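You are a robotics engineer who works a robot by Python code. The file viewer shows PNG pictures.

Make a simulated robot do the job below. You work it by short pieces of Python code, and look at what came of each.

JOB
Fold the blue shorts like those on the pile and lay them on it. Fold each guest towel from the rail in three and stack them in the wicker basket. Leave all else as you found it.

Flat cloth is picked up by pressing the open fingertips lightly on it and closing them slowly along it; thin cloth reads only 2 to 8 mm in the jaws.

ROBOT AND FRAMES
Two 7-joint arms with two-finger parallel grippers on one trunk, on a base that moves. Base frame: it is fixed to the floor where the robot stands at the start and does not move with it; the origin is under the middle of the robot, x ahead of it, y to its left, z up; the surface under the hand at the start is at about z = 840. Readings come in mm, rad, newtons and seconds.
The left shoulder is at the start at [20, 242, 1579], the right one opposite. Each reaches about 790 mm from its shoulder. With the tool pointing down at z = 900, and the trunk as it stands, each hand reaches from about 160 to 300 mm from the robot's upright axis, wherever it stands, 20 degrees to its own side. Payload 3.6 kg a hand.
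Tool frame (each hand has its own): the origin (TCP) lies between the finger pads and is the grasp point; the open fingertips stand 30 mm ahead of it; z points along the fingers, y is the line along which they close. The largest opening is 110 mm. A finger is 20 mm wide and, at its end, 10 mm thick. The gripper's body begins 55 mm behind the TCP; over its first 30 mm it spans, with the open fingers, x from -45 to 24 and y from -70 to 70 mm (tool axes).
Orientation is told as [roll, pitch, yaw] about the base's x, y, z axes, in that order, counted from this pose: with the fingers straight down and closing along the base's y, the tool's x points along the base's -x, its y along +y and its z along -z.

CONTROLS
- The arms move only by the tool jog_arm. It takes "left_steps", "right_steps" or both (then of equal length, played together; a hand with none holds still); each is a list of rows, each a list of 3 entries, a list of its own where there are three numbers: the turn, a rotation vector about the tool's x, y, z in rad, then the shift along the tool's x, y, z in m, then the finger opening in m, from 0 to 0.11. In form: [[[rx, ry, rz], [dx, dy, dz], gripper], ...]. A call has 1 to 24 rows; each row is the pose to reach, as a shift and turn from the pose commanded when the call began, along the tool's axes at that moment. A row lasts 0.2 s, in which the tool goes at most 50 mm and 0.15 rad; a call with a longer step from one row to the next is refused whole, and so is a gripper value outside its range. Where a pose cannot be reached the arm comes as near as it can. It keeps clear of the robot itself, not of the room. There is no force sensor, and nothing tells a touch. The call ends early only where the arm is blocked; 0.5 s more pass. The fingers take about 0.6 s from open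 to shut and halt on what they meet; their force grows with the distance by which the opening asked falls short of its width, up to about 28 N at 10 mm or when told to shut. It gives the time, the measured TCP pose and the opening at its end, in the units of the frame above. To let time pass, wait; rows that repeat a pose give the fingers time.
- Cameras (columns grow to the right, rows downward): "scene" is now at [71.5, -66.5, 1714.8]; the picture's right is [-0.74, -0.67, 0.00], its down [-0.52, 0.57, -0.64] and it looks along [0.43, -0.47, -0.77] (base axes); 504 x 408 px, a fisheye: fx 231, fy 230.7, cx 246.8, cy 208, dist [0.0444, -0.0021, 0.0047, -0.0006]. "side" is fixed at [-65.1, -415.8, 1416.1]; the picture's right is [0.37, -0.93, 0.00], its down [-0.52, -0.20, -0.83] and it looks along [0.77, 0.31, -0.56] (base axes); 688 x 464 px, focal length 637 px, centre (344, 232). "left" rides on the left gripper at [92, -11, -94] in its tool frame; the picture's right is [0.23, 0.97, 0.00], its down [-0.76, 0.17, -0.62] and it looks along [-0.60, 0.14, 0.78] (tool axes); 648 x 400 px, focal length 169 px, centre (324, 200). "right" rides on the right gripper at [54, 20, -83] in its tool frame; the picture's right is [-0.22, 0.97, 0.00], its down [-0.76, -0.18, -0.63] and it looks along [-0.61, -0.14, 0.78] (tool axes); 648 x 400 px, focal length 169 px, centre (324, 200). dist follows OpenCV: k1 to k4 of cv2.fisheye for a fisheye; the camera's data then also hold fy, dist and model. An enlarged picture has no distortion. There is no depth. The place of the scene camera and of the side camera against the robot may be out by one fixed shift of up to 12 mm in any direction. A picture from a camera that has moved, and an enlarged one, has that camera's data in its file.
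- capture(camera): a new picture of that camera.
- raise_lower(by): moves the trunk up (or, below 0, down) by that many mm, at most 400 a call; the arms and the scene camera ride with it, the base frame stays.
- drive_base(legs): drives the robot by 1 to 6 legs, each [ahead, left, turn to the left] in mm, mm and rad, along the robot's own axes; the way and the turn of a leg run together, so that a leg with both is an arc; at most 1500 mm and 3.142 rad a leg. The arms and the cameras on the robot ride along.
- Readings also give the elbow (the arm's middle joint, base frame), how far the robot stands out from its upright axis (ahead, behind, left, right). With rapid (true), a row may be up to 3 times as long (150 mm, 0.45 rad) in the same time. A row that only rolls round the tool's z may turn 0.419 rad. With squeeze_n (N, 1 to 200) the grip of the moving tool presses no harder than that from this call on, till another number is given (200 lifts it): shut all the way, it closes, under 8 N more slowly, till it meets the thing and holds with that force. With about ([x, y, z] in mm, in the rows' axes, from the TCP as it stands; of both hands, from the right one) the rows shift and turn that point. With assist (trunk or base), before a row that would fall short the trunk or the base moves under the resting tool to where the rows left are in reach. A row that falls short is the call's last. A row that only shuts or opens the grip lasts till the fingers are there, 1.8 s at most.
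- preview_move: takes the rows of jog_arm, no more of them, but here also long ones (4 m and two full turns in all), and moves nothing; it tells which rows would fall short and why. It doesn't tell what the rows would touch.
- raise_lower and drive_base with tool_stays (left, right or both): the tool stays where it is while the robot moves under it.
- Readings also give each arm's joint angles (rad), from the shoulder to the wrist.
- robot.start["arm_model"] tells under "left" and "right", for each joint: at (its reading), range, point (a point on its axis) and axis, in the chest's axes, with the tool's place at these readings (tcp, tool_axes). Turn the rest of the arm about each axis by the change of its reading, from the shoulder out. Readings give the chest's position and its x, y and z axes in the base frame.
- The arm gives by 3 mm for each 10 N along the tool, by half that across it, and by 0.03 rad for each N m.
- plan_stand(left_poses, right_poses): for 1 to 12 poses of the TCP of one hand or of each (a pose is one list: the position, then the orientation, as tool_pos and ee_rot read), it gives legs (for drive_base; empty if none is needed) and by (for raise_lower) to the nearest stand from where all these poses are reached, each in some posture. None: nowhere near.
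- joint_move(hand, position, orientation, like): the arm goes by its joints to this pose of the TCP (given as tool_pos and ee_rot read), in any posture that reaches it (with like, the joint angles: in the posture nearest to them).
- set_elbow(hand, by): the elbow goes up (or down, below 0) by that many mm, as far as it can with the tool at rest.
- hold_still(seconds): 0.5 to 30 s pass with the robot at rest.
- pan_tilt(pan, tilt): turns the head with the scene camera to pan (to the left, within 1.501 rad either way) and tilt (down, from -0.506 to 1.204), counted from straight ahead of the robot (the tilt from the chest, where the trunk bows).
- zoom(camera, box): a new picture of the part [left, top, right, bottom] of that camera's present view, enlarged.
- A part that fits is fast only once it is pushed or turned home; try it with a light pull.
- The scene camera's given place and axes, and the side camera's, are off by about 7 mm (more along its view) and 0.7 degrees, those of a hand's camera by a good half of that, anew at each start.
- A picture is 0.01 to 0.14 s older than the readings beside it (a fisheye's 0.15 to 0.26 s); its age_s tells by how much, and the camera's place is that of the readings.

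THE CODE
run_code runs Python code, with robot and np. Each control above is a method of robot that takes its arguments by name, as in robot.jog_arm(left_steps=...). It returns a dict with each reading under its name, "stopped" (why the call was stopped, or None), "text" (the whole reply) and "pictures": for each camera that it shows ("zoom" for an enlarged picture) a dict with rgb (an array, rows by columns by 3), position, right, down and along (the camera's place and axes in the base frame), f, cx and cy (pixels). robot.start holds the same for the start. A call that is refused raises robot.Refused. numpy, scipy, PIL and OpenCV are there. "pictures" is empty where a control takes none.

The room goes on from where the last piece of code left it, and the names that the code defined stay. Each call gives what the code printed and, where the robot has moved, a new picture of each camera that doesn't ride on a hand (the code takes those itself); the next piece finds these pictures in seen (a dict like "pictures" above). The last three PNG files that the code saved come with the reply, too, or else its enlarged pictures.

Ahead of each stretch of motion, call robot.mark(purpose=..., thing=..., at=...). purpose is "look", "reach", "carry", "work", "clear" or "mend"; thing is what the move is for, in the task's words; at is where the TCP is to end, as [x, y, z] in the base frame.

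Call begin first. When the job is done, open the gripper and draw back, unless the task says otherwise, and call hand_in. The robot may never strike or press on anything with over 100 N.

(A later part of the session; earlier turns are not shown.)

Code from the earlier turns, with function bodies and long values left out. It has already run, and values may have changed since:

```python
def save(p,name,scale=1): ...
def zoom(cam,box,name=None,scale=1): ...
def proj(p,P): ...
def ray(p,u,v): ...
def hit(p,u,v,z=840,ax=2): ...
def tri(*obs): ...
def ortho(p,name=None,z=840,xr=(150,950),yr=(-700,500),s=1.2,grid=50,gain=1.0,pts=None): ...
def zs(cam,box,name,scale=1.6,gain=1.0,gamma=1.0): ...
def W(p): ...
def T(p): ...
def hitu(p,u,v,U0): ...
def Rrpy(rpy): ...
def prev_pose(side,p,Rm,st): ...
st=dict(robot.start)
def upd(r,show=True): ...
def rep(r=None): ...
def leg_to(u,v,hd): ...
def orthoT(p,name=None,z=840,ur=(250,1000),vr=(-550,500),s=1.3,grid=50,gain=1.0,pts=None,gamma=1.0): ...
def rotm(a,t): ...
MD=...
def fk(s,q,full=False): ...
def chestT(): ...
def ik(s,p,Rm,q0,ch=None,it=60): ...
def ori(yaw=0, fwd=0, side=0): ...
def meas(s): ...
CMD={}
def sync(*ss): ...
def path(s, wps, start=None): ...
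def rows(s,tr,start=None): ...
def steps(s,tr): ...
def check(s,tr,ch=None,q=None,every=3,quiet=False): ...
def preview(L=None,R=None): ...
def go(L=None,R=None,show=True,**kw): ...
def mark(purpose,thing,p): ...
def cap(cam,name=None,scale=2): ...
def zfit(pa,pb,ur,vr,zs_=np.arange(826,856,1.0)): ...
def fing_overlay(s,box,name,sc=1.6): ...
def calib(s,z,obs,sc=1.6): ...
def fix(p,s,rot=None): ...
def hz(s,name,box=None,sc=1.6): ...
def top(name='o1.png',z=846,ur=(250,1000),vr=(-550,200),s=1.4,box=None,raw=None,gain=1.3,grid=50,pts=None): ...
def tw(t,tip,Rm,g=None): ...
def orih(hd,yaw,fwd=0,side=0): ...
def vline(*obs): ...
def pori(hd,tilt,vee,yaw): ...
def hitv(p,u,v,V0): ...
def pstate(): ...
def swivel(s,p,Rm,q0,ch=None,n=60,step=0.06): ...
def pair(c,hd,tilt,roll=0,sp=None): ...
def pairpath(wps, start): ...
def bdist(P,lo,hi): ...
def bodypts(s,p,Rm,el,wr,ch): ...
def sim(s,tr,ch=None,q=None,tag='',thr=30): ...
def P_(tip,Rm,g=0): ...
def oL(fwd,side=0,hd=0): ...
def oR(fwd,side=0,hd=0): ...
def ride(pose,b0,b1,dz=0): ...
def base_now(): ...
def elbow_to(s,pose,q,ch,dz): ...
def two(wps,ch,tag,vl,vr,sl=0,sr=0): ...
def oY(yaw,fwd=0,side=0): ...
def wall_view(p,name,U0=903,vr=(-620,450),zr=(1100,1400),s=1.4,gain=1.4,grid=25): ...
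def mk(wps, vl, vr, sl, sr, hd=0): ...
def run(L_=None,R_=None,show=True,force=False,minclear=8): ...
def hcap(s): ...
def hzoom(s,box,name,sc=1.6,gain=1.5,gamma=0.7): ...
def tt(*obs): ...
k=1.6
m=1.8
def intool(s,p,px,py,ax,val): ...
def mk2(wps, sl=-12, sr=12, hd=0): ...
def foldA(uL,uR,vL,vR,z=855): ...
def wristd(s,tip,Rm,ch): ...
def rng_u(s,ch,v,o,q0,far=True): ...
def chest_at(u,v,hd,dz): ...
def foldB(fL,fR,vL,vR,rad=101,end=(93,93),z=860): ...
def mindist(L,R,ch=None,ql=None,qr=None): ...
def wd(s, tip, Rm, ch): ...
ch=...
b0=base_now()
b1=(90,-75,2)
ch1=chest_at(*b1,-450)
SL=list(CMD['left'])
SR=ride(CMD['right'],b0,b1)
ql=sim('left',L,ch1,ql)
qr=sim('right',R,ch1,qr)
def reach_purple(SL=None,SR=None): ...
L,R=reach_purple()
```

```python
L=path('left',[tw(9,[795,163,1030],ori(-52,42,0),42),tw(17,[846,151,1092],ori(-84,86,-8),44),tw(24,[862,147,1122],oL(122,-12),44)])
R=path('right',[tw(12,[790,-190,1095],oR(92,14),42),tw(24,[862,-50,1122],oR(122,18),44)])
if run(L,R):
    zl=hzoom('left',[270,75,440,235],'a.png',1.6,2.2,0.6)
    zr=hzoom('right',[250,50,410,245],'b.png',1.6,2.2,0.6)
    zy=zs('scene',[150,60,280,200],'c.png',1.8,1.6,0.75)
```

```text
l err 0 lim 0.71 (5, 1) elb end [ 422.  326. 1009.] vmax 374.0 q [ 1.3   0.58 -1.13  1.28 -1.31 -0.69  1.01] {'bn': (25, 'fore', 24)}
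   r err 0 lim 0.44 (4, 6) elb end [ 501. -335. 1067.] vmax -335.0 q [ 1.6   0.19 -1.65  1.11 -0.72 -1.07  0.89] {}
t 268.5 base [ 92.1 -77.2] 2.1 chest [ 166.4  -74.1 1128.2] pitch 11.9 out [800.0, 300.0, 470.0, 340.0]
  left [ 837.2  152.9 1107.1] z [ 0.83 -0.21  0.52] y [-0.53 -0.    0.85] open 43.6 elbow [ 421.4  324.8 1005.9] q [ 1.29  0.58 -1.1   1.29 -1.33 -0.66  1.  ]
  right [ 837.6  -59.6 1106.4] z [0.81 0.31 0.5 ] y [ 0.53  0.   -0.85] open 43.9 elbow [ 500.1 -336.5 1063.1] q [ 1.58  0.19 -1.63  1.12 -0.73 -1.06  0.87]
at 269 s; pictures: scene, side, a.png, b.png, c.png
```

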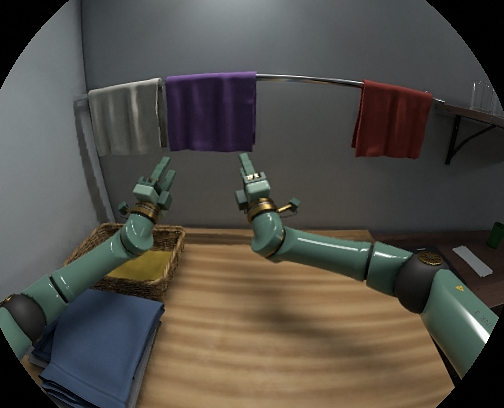

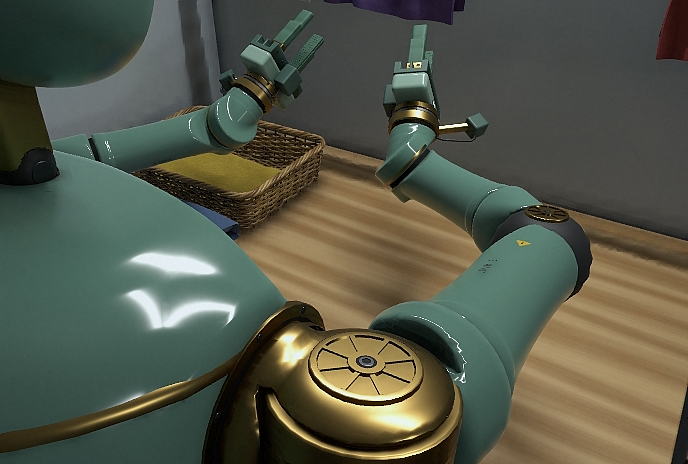

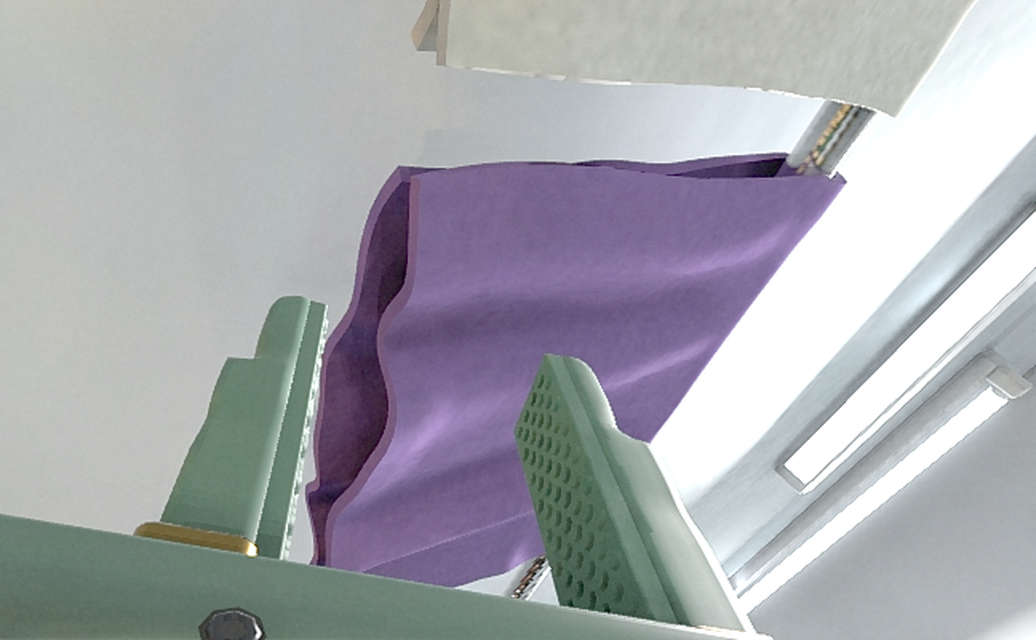

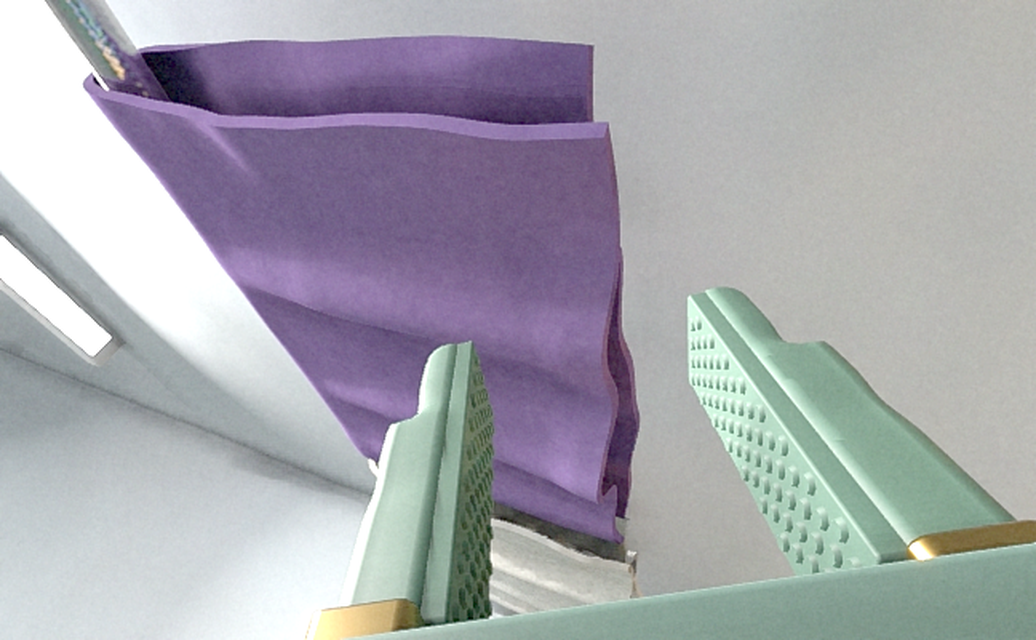

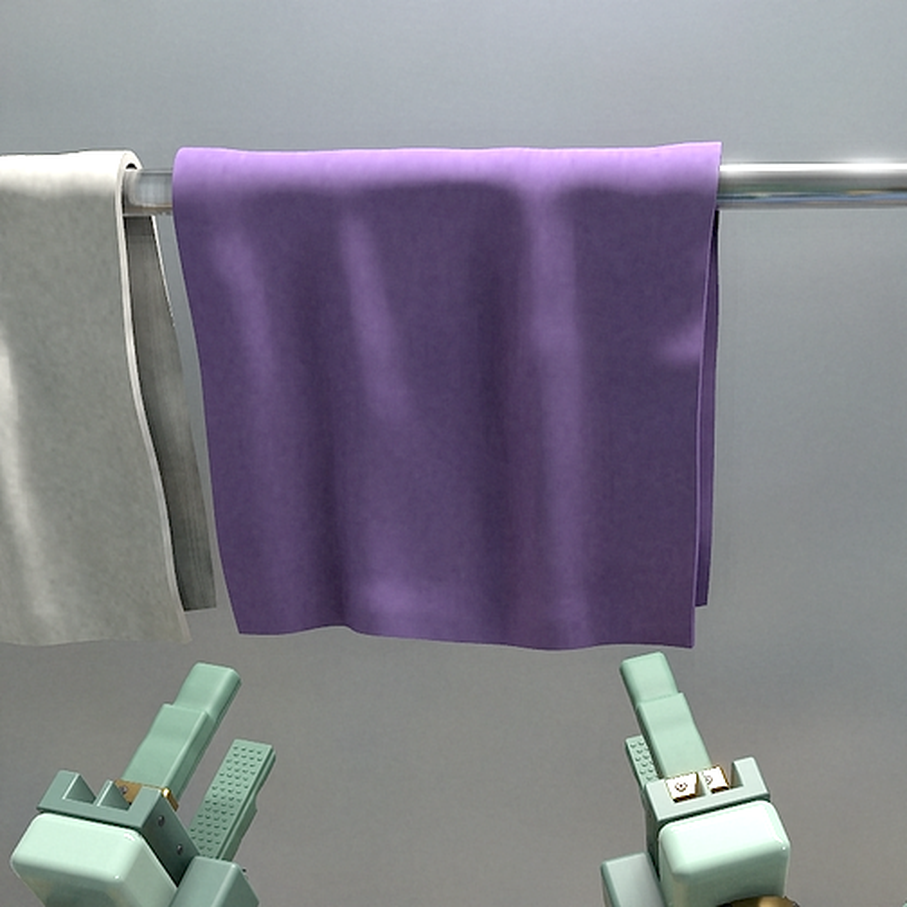

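```python
rep()
def tipoff(s,zy,px):
    p,Rm=meas(s);g=st[s+'_opening'];sg=1 if s=='left' else -1
    tip=p+Rm@[0,sg*(g/2+5),30];return proj(zy,W(tip))*m-np.array(px)
oL_=tipoff('left',zy,(221,667));oR_=tipoff('right',zy,(643,659));print('px offsets',oL_,oR_)
FL=tt((zl,416/k,180/k),(zy,(240+oL_[0])/m,(633+oL_[1])/m));print('FL',FL)
FR=tt((zr,606/k,130/k),(zy,(693+oR_[0])/m,(647+oR_[1])/m));print('FR',FR)
BR=tt((zr,592/k,46/k),(zy,(707+oR_[0])/m,(605+oR_[1])/m));print('BR',BR)
print('FL by both hands',tt((zl,416/k,180/k),(zr,620/k,542/k)))
for V0 in (FL[0][1]+4,FL[0][1],FL[0][1]-4): print('BL',hitv(zl,401/k,168/k,V0))
for nm,p,pts,z in (('LF',zl,[(416,180),(414,220),(411,270),(400,300),(382,335),(392,410)],FL[0][2]),('LB',zl,[(401,168),(378,205),(362,250),(355,305),(330,350)],FL[0][2]+10),
   ('RF',zr,[(606,130),(614,170),(618,220),(616,270),(606,360)],FR[0][2]),('RB',zr,[(592,46),(591,120),(620,250),(625,340)],BR[0][2])):
    print(nm,[tuple(int(x) for x in T(hit(p,a/k,b/k,z)).round()[:2]) for a,b in pts])
```

```text
t 268.5 base [ 92.1 -77.2] 2.1 chest [ 166.4  -74.1 1128.2] pitch 11.9 out [800.0, 300.0, 470.0, 340.0]
  left [ 837.2  152.9 1107.1] z [ 0.83 -0.21  0.52] y [-0.53 -0.    0.85] open 43.6 elbow [ 421.4  324.8 1005.9] q [ 1.29  0.58 -1.1   1.29 -1.33 -0.66  1.  ]
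  right [ 837.6  -59.6 1106.4] z [0.81 0.31 0.5 ] y [ 0.53  0.   -0.85] open 43.9 elbow [ 500.1 -336.5 1063.1] q [ 1.58  0.19 -1.63  1.12 -0.73 -1.06  0.87]
px offsets [ 7.72615922 -4.78514373] [20.17578417  9.76871985]
FL (array([ 911.8,  158.9, 1144.1]), [0.8, 0.8])
FR (array([ 909. ,  -73.6, 1133.6]), [0.6, 0.6])
BR (array([ 934.9,  -80. , 1147.7]), [0.0, 0.0])
FL by both hands (array([ 918.9,  155.2, 1144.6]), [3.3, 3.3])
BL [ 909.2  162.9 1136.6]
BL [ 916.5  158.9 1141.8]
BL [ 923.9  154.9 1147. ]
LF [(913, 158), (909, 150), (905, 138), (906, 128), (910, 113), (896, 96)]
LB [(934, 149), (941, 135), (944, 118), (941, 99), (951, 72)]
RF [(908, -74), (912, -64), (914, -50), (911, -36), (900, -12)]
RB [(935, -80), (932, -65), (948, -14), (951, 29)]
at 269 s; pictures: none, as the robot has not moved
```

```python
L=path('left',[tw(3,[885,145,1143],oL(129,-12),44),tw(7,[909,145,1170],oL(131,-12),44)])
R=path('right',[tw(3,[888,-59,1133],oR(128,18),44),tw(7,[911,-60,1158.5],oR(130,18),44)])
mark('reach','purple guest towel',L[-1][0])
if run(L,R):
    zl=hzoom('left',[260,95,410,235],'a.png',1.6,2.2,0.6)
    zr=hzoom('right',[270,60,420,245],'b.png',1.6,2.2,0.6)
    zy=zs('scene',[150,60,280,200],'c.png',1.8,1.6,0.75)
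```

```text
l err 0 lim 0.74 (4, 7) elb end [ 466.  261. 1046.] vmax 316.0 q [ 1.48  0.35 -1.21  0.78 -1.65 -0.84  1.51] {'bn': (28, 'fore', 1), 'br': (28, 'fore', 2)}
   r err 0 lim 0.35 (2, 7) elb end [ 499. -261. 1077.] vmax -261.0 q [ 1.64 -0.05 -1.72  0.5  -1.05 -1.01  1.35] {}
t 270.4 base [ 92.1 -77.2] 2.1 chest [ 166.5  -73.9 1128.2] pitch 11.9 out [850.0, 300.0, 400.0, 300.0]
  left [ 887.   150.7 1150.7] z [ 0.74 -0.21  0.64] y [-0.65  0.    0.76] open 43.6 elbow [ 465.3  262.1 1046.1] q [ 1.48  0.36 -1.2   0.78 -1.65 -0.83  1.5 ]
  right [ 889.   -69.4 1139.7] z [0.73 0.31 0.61] y [ 0.64  0.   -0.77] open 43.9 elbow [ 499.4 -264.7 1077. ] q [ 1.64 -0.04 -1.71  0.52 -1.05 -1.    1.33]
at 271 s; pictures: scene, side, a.png, b.png, c.png
```

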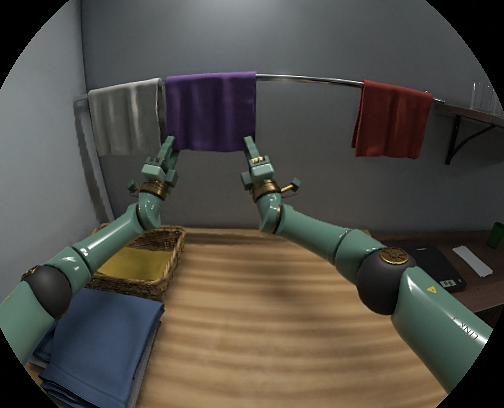

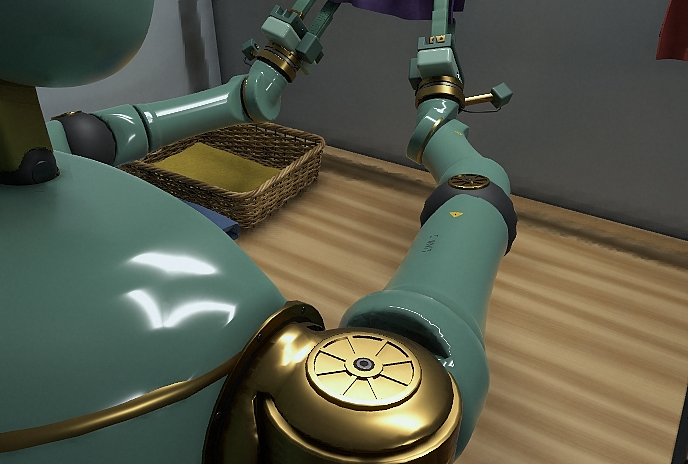

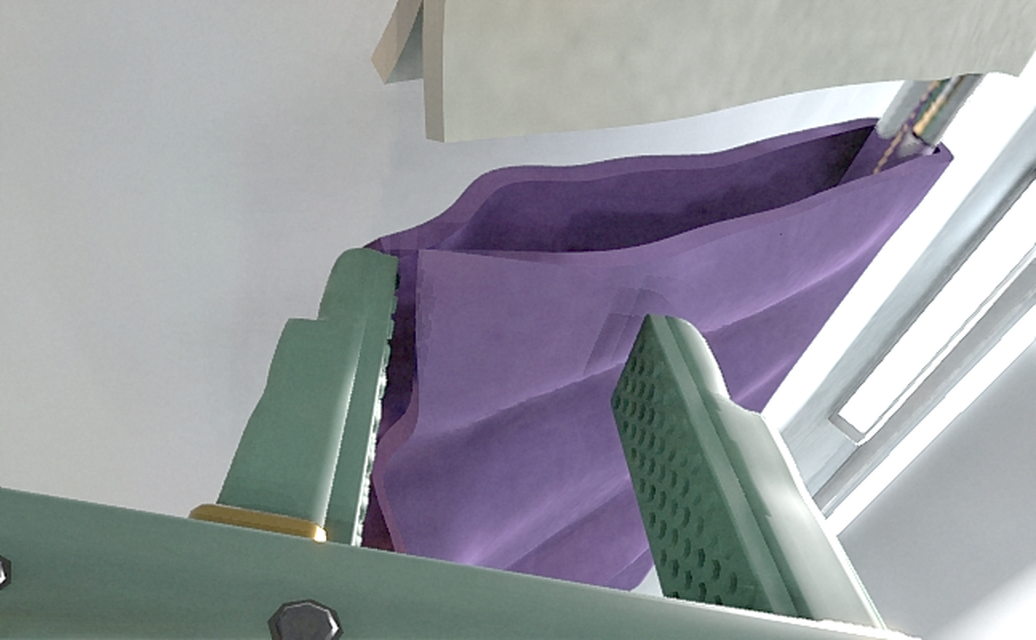

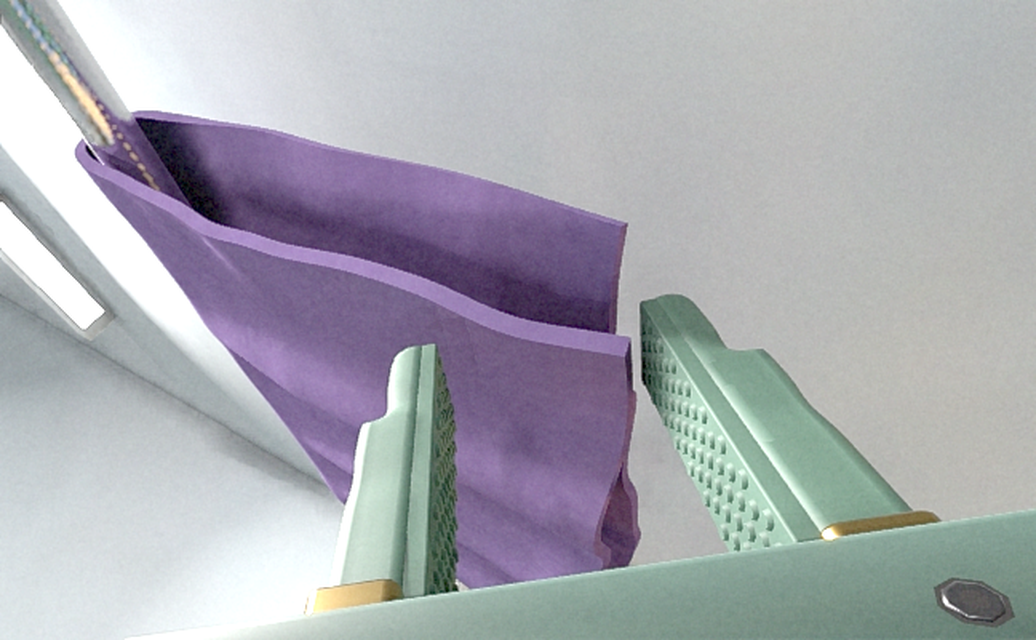

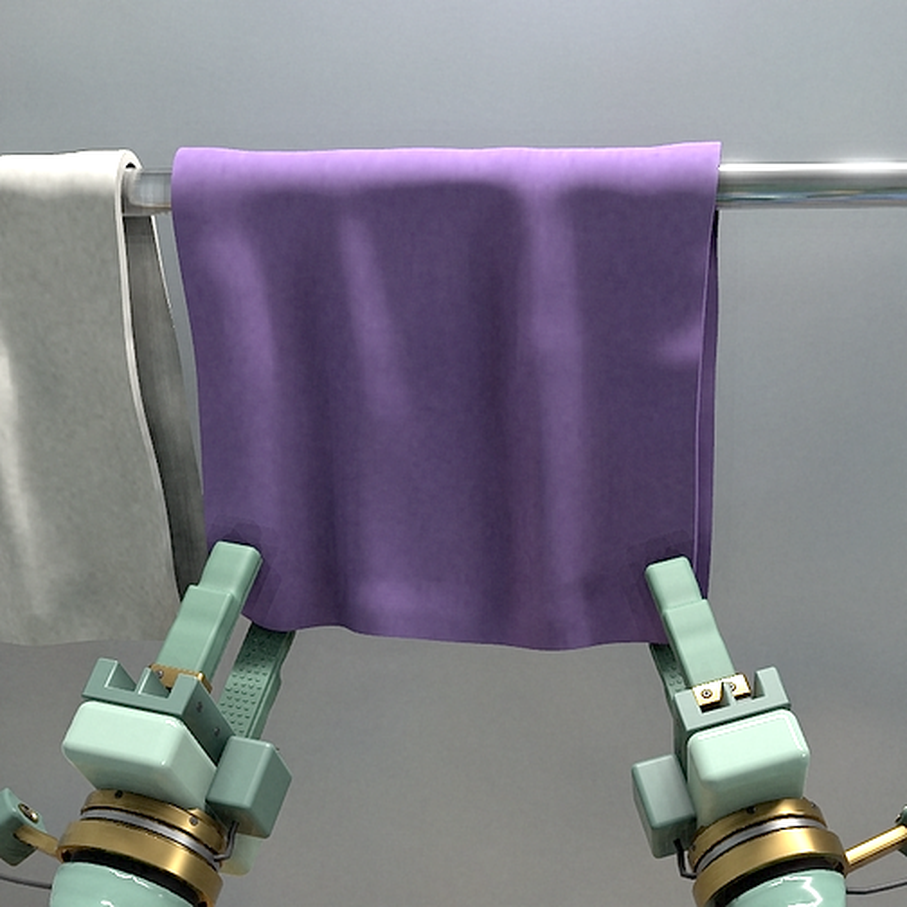

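```python
zl2=hzoom('left',[295,125,365,200],'a.png',1.8,2.6,0.55)
z3=zs('side',[280,0,360,50],'b.png',1.5,2.2,0.6)
zy2=zs('scene',[155,130,195,170],'c.png',1.8,2.0,0.65)
for px in [(420,250),(418,330),(416,400)]: print('L',px,intool('left',zl,px[0]/k,px[1]/k,0,14),intool('left',zl,px[0]/k,px[1]/k,1,-19))
for px in [(630,340),(632,370)]: print('R',px,intool('right',zr,px[0]/k,px[1]/k,0,14),intool('right',zr,px[0]/k,px[1]/k,0,10))
print('scene L',intool('left',zy,(272+oL_[0])/m,(630+oL_[1])/m,1,-21),'R',intool('right',zy,(657+oR_[0])/m,(644+oR_[1])/m,1,19))
```

```text
L (420, 250) [ 14.  -20.4  21.4] [ -5.2 -19.   68.9]
L (418, 330) [ 14.  -19.3  -5. ] [ 10.8 -19.    1.2]
L (416, 400) [ 14.  -18.7 -21.7] [ 17.2 -19.  -26.8]
R (630, 340) [14.  15.4  7.6] [10.  17.1 15.2]
R (632, 370) [14.  13.2 -3. ] [10.  14.8  3.8]
scene L [ -3.3 -21.   17.8] R [-9.5 19.  17.3]
at 271 s; pictures: a.png, b.png, c.png
```

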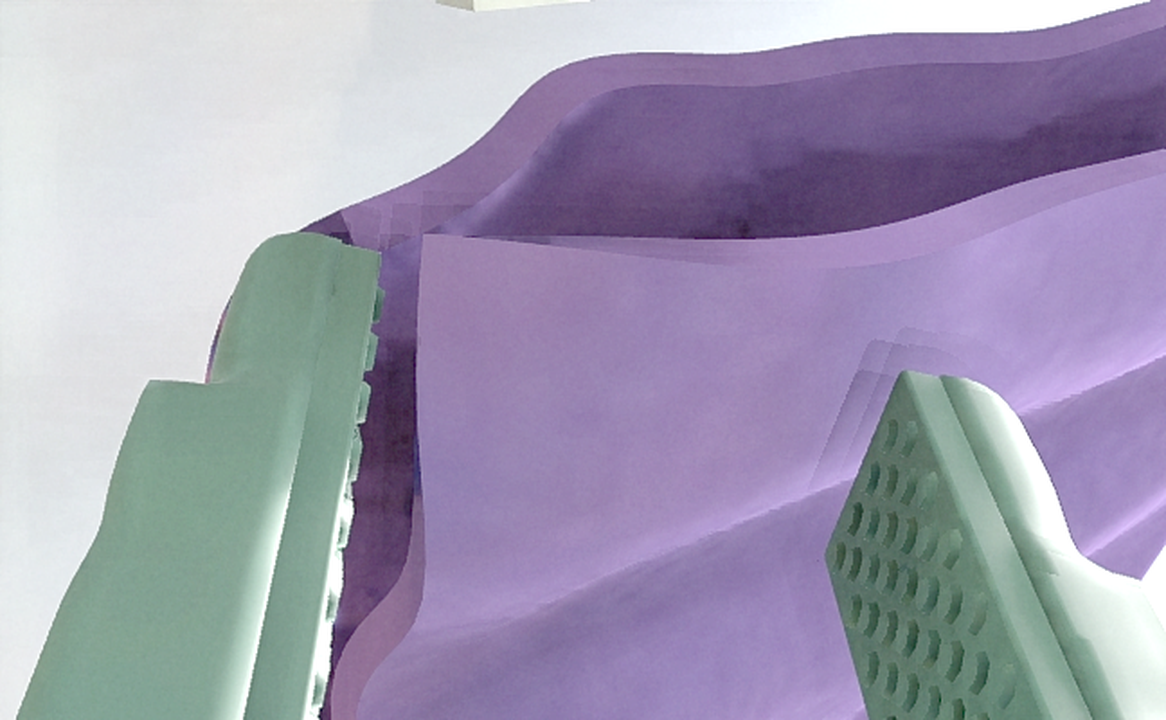

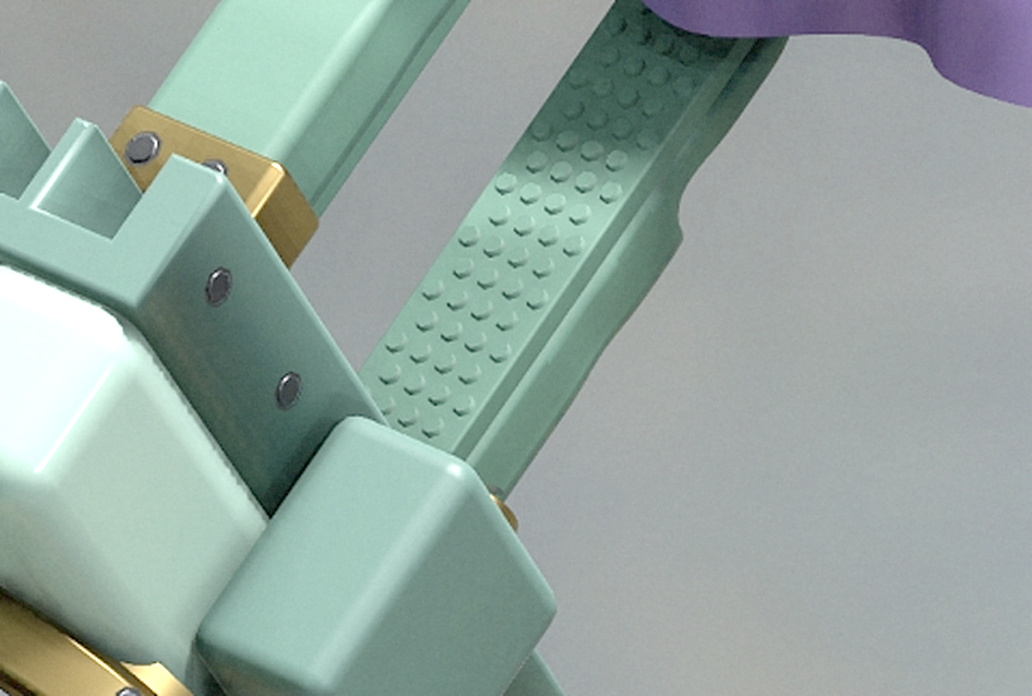

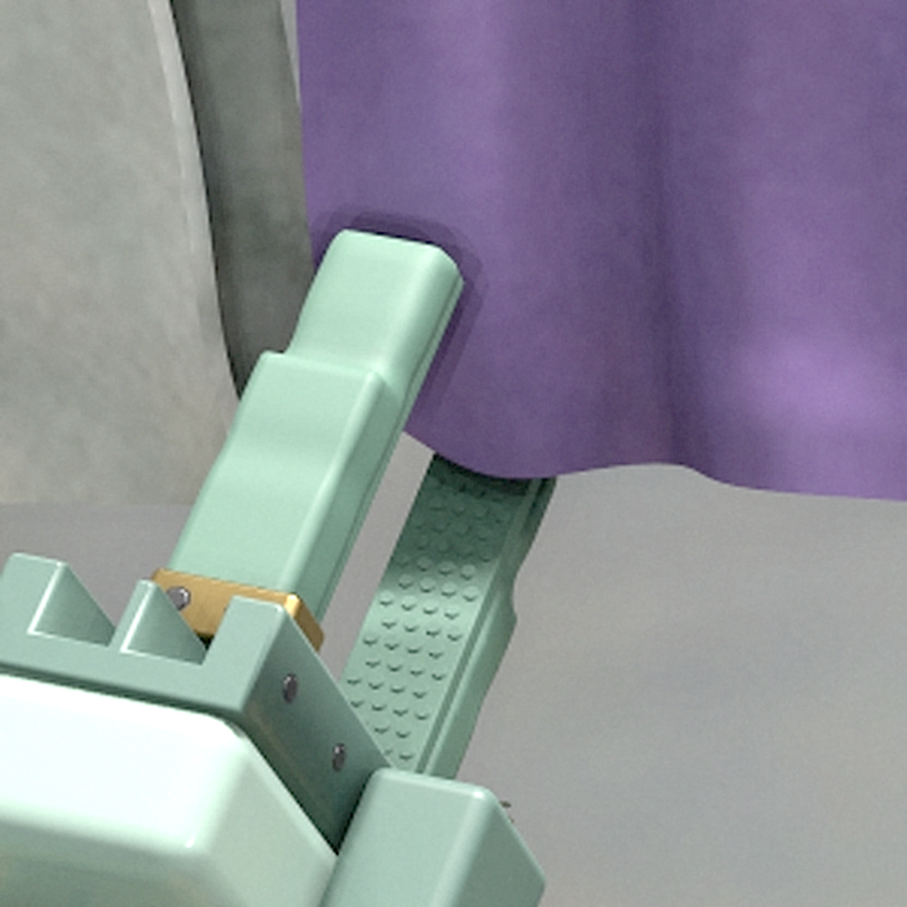

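```python
L=path('left',[tw(5,[921,145,1161.5],oL(127,-12),0),tw(6,[921,145,1161.8],oL(127,-12),0)])
R=path('right',[tw(1,[915,-60,1158],oR(129,18),42),tw(5,[925,-60,1152],oR(125,18),0),tw(6,[925,-60,1152.3],oR(125,18),0)])
if run(L,R):
    zl=hzoom('left',[270,105,400,225],'a.png',1.6,2.2,0.6)
    zr=hzoom('right',[260,90,400,225],'b.png',1.6,2.2,0.6)
```

```text
l err 0 lim 0.72 (4, 5) elb end [ 468.  258. 1050.] vmax 261.0 q [ 1.5   0.34 -1.22  0.75 -1.64 -0.76  1.5 ] {}
   r err 0 lim 0.34 (2, 3) elb end [ 499. -257. 1081.] vmax -256.0 q [ 1.65 -0.06 -1.72  0.47 -1.04 -0.9   1.32] {}
t 273.2 base [ 92.1 -77.2] 2.1 chest [ 166.5  -74.1 1128.2] pitch 11.9 out [850.0, 300.0, 400.0, 300.0]
  left [ 897.6  150.7 1144.6] z [ 0.78 -0.21  0.59] y [-0.6  0.   0.8] open 8.2 elbow [ 468.   258.4 1050. ] q [ 1.5   0.35 -1.22  0.76 -1.64 -0.76  1.49]
  right [ 900.8  -68.5 1136.1] z [0.78 0.31 0.55] y [ 0.58 -0.   -0.82] open 8.1 elbow [ 499.4 -259.5 1081.2] q [ 1.65 -0.05 -1.71  0.49 -1.04 -0.9   1.31]
at 274 s; pictures: scene, side, a.png, b.png
```

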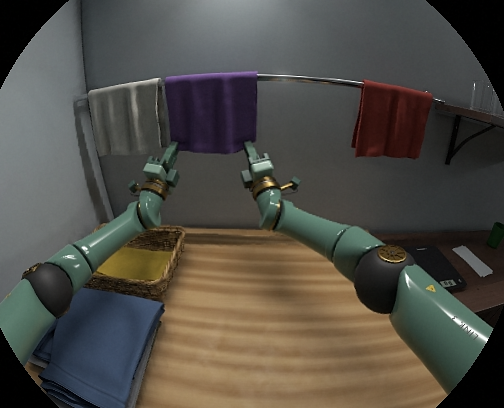

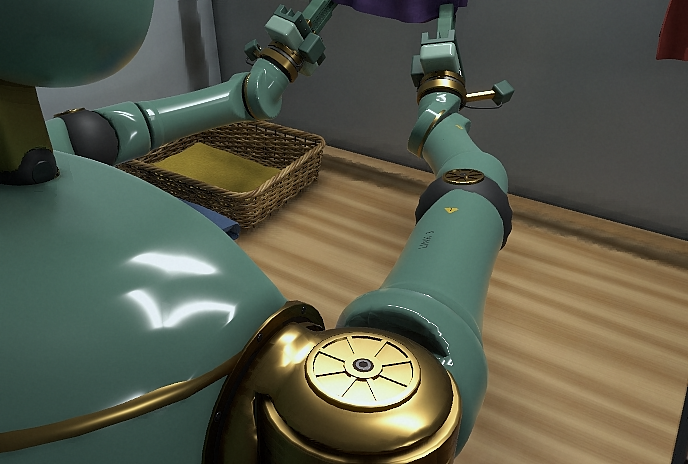

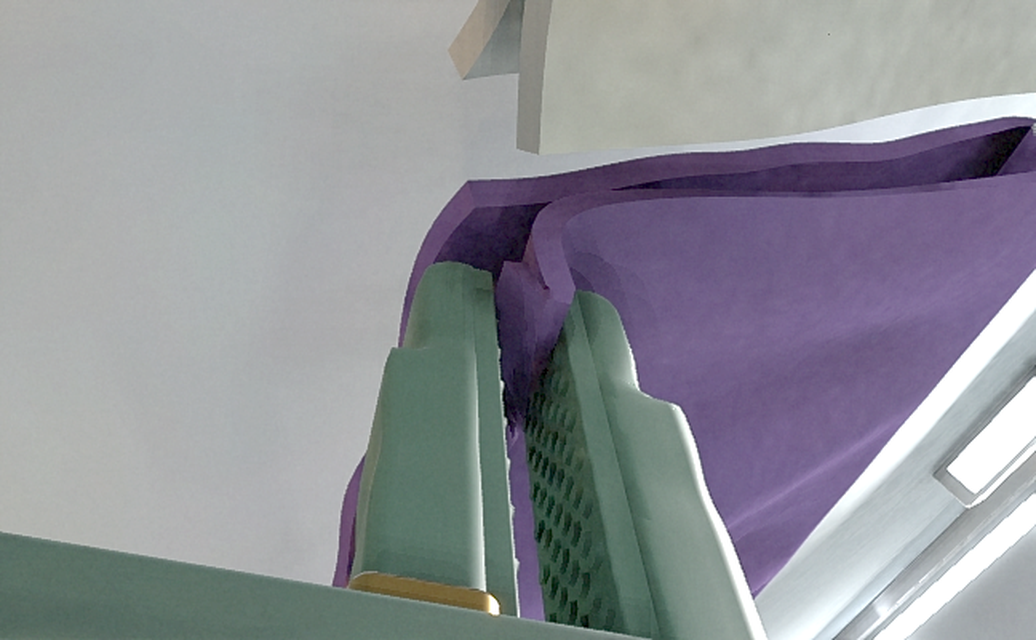

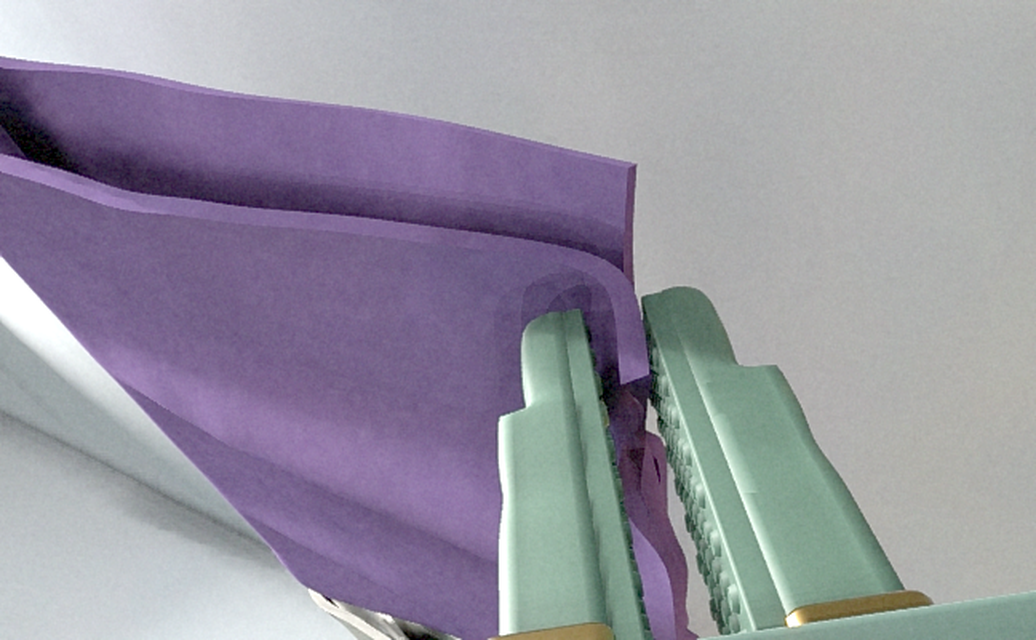

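```python
zl2=hzoom('left',[300,140,365,205],'a.png',1.8,2.6,0.55)
z3=zs('side',[290,0,360,40],'b.png',1.5,2.2,0.6)
zy2=zs('scene',[155,130,195,170],'c.png',1.8,2.0,0.65)
```

```text
at 274 s; pictures: a.png, b.png, c.png
```

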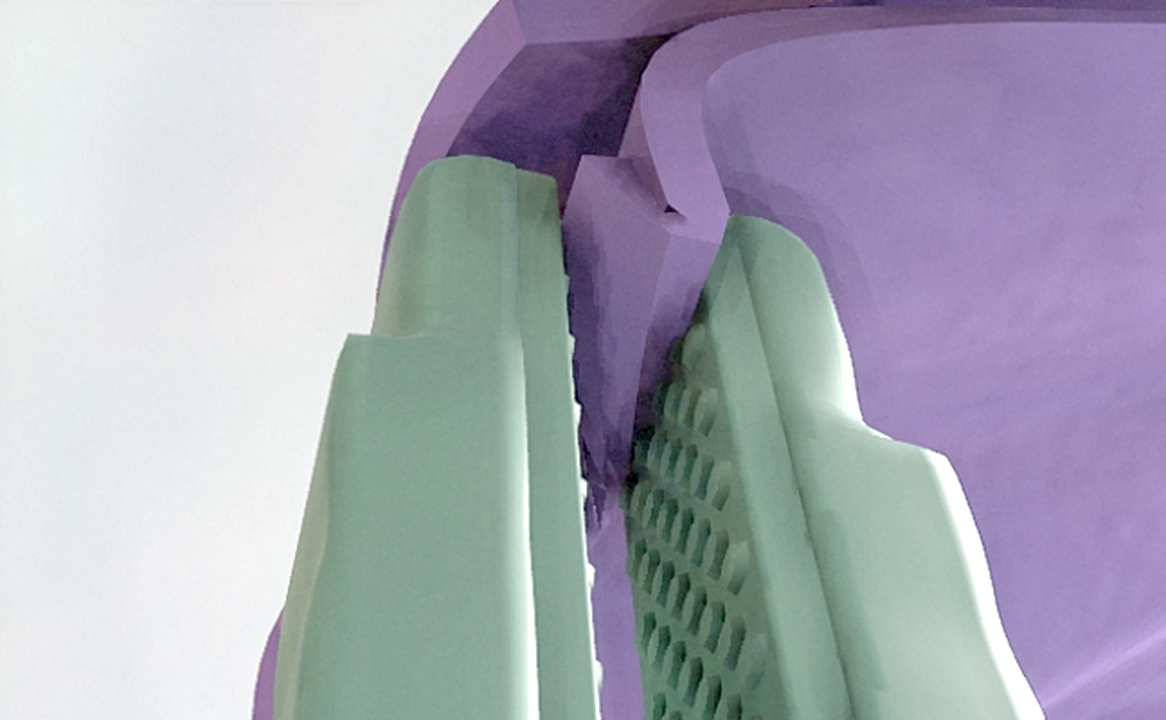

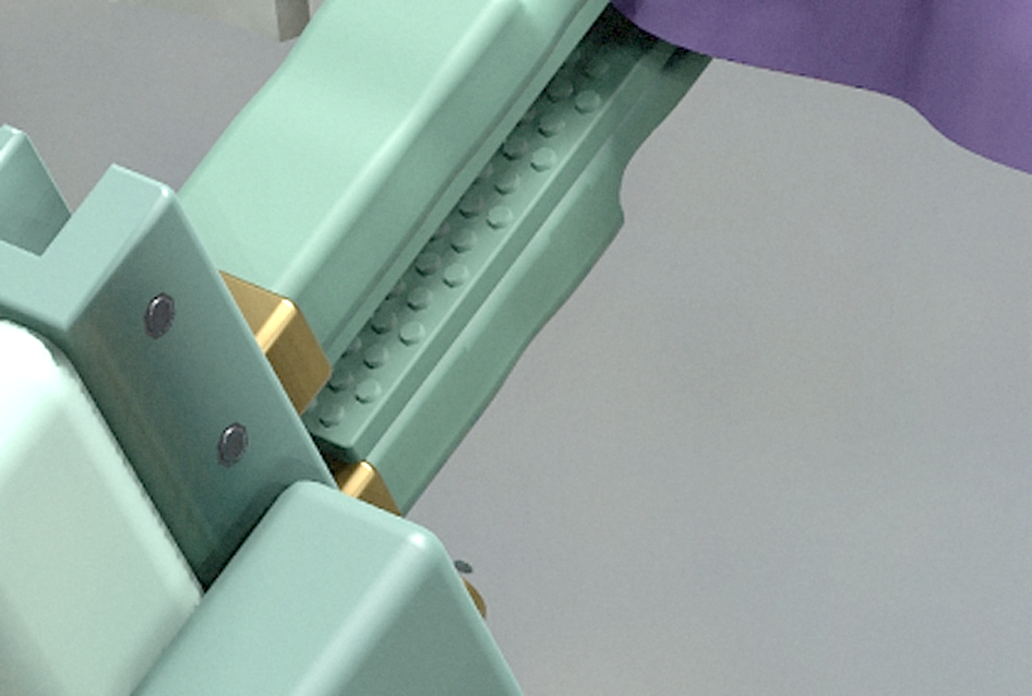

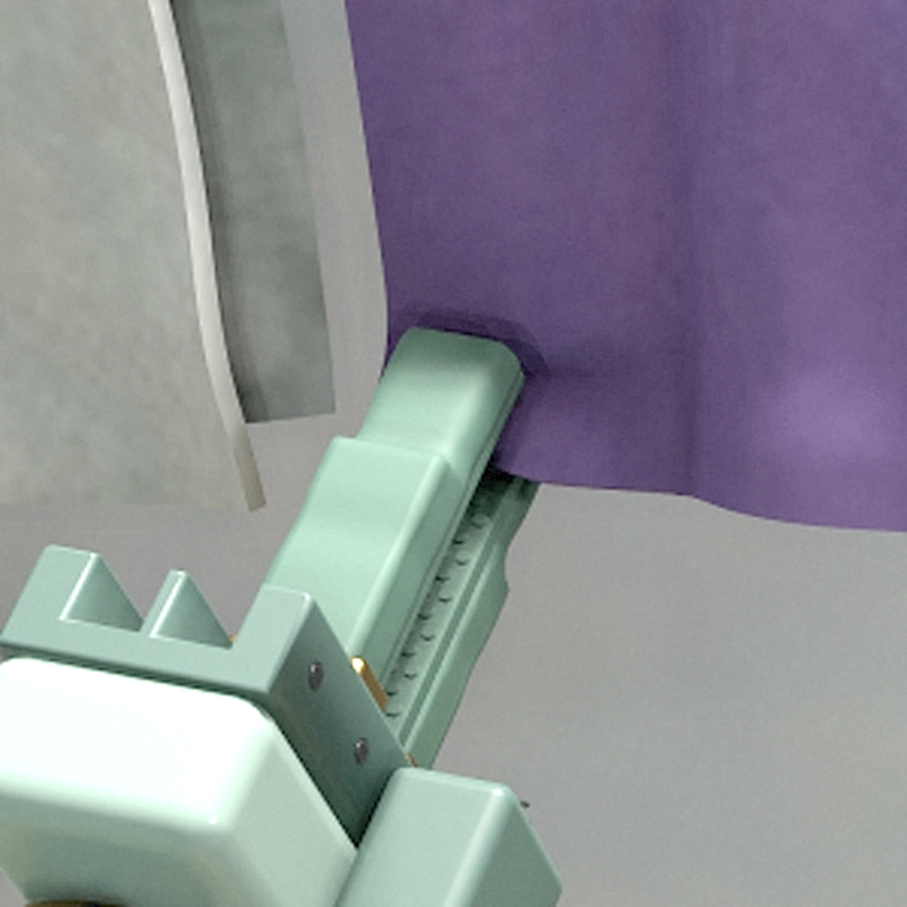

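```python
ch=chestT()
for vc in (-65,-75,-85,-95): print(vc,'far',round(wd('left',[740,vc+107,840],oL(-2.5,0),ch)),round(wd('right',[735,vc-107,840],oR(-2.5,0),ch)),'near',round(wd('left',[475,vc+107,974],oL(6,-12),ch)),round(wd('right',[470,vc-107,974],oR(6,18),ch)))
L,R=mk2([(8,820,1215,102,0,122,-88,0,-4),(21,590,1282,64,0,28,-190,-4,0)],-12,18)
mark('carry','purple guest towel',L[-1][0])
if run(L,R):
    hz('left','a.png');hz('right','b.png');cap('scene','c.png',2)
```

```text
-65 far 590 572 near 294 271
-75 far 592 570 near 297 268
-85 far 594 568 near 300 266
-95 far 597 566 near 303 264
   l err 0 lim 0.39 (4, 18) elb end [ 382.  347. 1281.] vmax 386.0 q [ 2.39  0.67 -1.28  2.11  1.83 -1.81  0.34] {}
   r err 0 lim 0.32 (4, 21) elb end [ 377. -526. 1266.] vmax -284.0 q [ 2.42  0.86 -1.29  2.19  1.85 -1.68  0.23] {}
t 278.6 base [ 92.1 -77.2] 2.1 chest [ 166.6  -73.9 1127.2] pitch 11.9 out [510.0, 300.0, 480.0, 520.0]
  left [ 563.3   34.  1294.5] z [ 0.88 -0.21 -0.43] y [0.44 0.   0.9 ] open 8.7 elbow [ 378.1  346.9 1283.9] q [ 2.41  0.67 -1.3   2.11  1.83 -1.8   0.34]
  right [ 560.  -198.  1295.2] z [ 0.85  0.31 -0.42] y [-0.44 -0.   -0.9 ] open 3.8 elbow [ 369.5 -526.5 1273. ] q [ 2.48  0.86 -1.35  2.18  1.86 -1.64  0.22]
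at 280 s; pictures: scene, side, a.png, b.png, c.png
```

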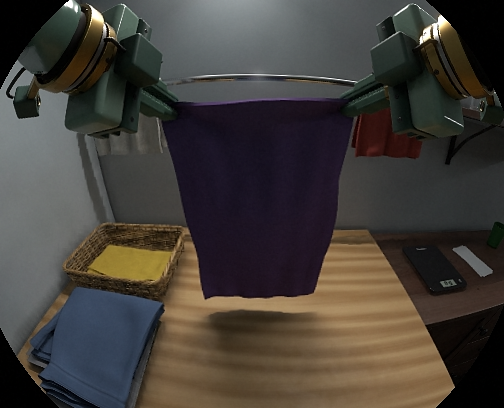

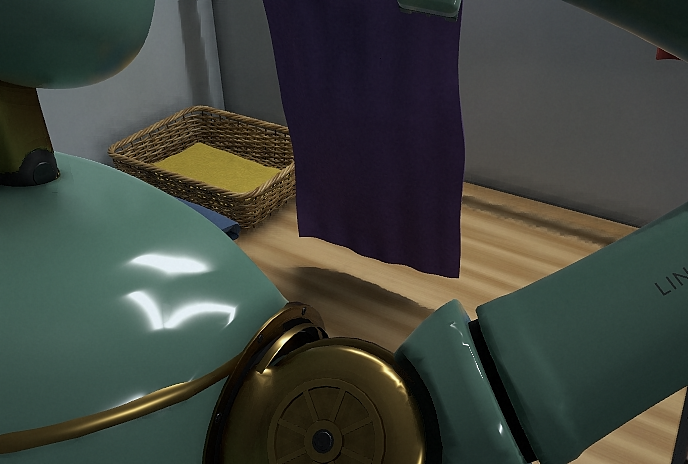

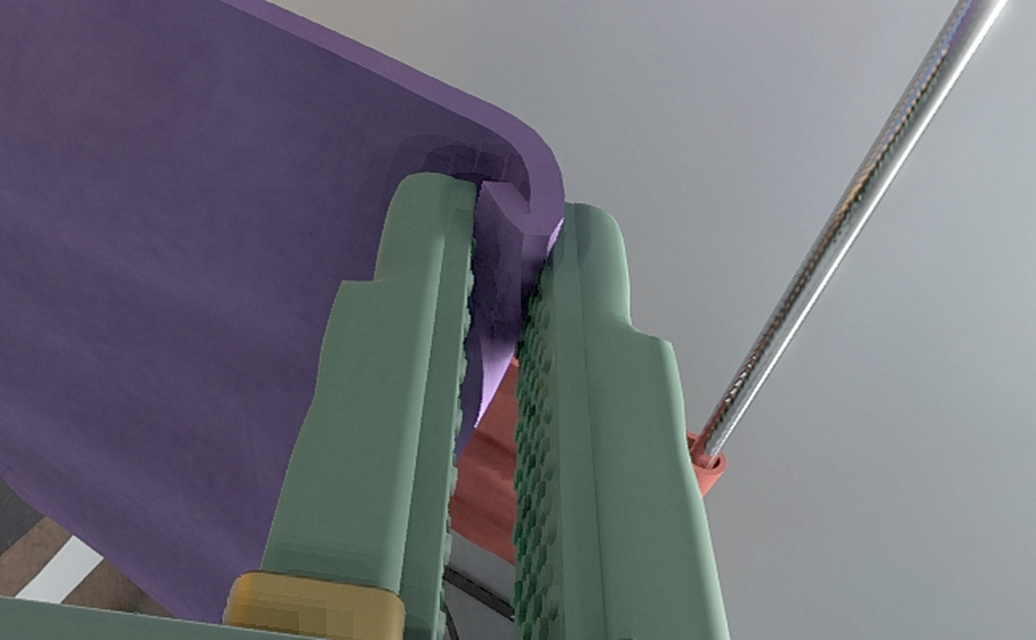

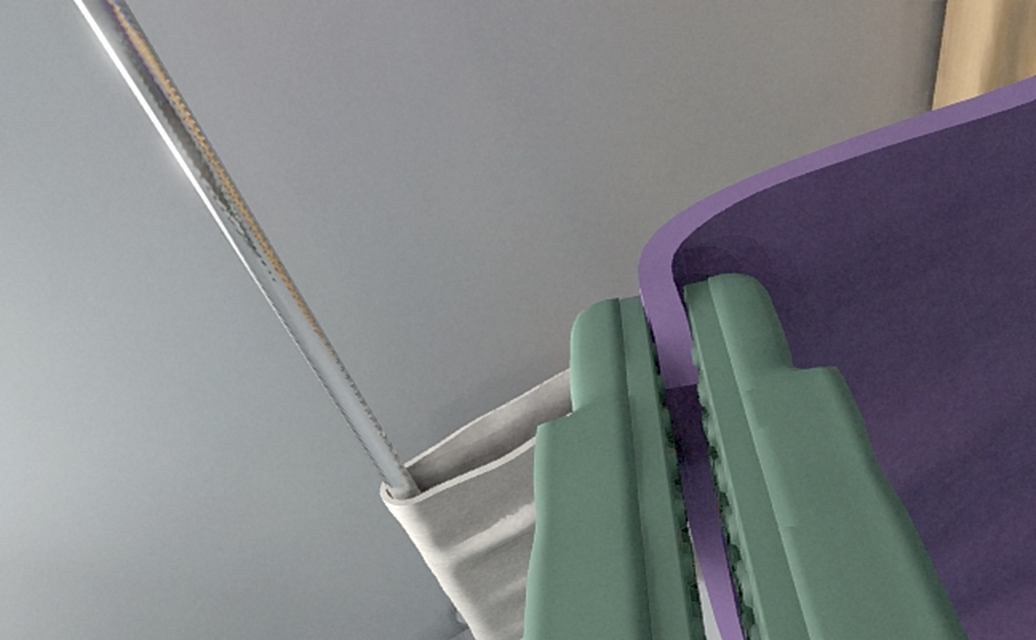

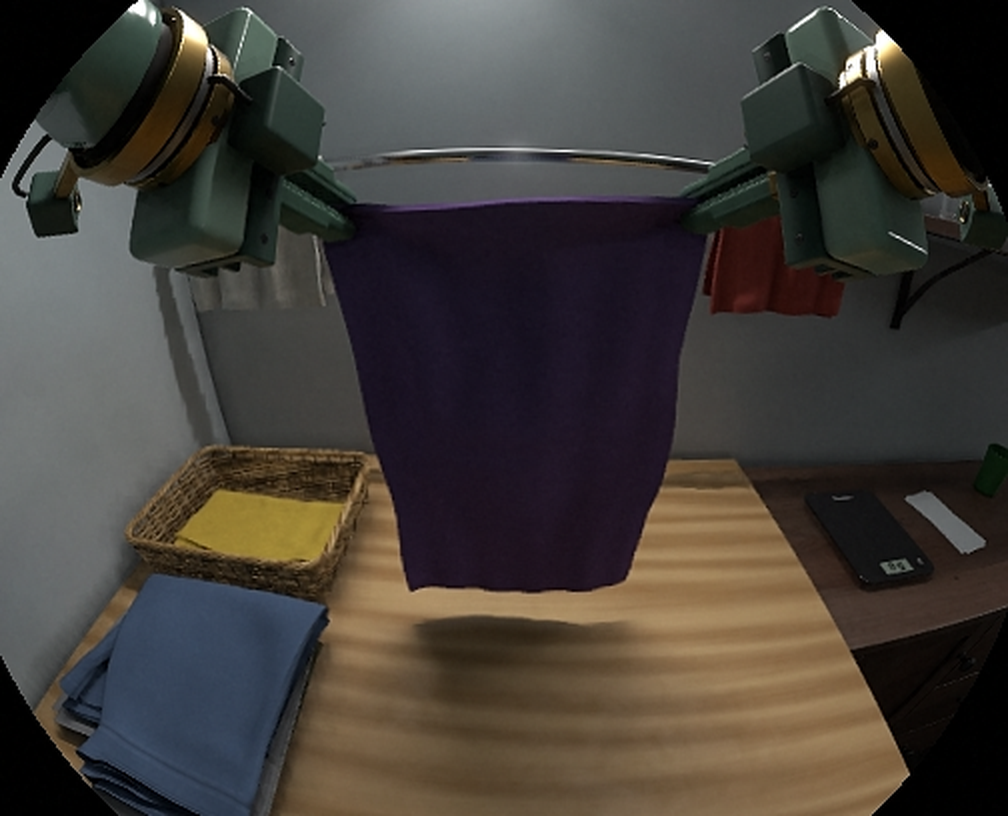

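```python
L,R=mk2([(9,752,1254,68,0,27,-188,-5,0),(13,705,1194,56,0,27,-188,-5,0),(18,588,1086,32,0,27,-188,-5,0),(24,472,976,2,0,27,-188,-5,0)],-12,18)
mark('work','purple guest towel',L[-1][0])
if run(L,R):
    zt=top('a.png',843,(400,850),(-300,130),2.0,gain=1.6);hl=hcap('left');hr=hcap('right')
    orthoT(hl,'b.png',843,(420,840),(-280,120),2.0,50,1.4);orthoT(hr,'c.png',843,(420,840),(-280,120),2.0,50,1.4)
```

```text
l err 0 lim 0.25 (4, 24) elb end [ 420.  359. 1182.] vmax 359.0 q [ 2.01  0.71 -1.57  2.26  2.27 -1.64  0.43] {}
   r err 0 lim 0.14 (4, 24) elb end [ 403. -540. 1185.] vmax -495.0 q [ 2.09  0.93 -1.66  2.38  2.23 -1.46  0.32] {}
t 285.7 base [ 92.1 -77.2] 2.1 chest [ 166.1  -74.2 1128.1] pitch 11.9 out [440.0, 300.0, 480.0, 540.0]
  left [ 470.4   33.7 1005.4] z [ 0.04 -0.21 -0.98] y [1.   0.   0.04] open 7.9 elbow [ 418.9  358.5 1184.1] q [ 2.01  0.71 -1.57  2.26  2.27 -1.63  0.43]
  right [ 465.9 -197.1 1004.7] z [ 0.03  0.3  -0.95] y [-1.    0.   -0.03] open 3.8 elbow [ 404.  -538.9 1182.9] q [ 2.07  0.92 -1.64  2.38  2.23 -1.48  0.34]
at 286 s; pictures: scene, side, a.png, b.png, c.png
```

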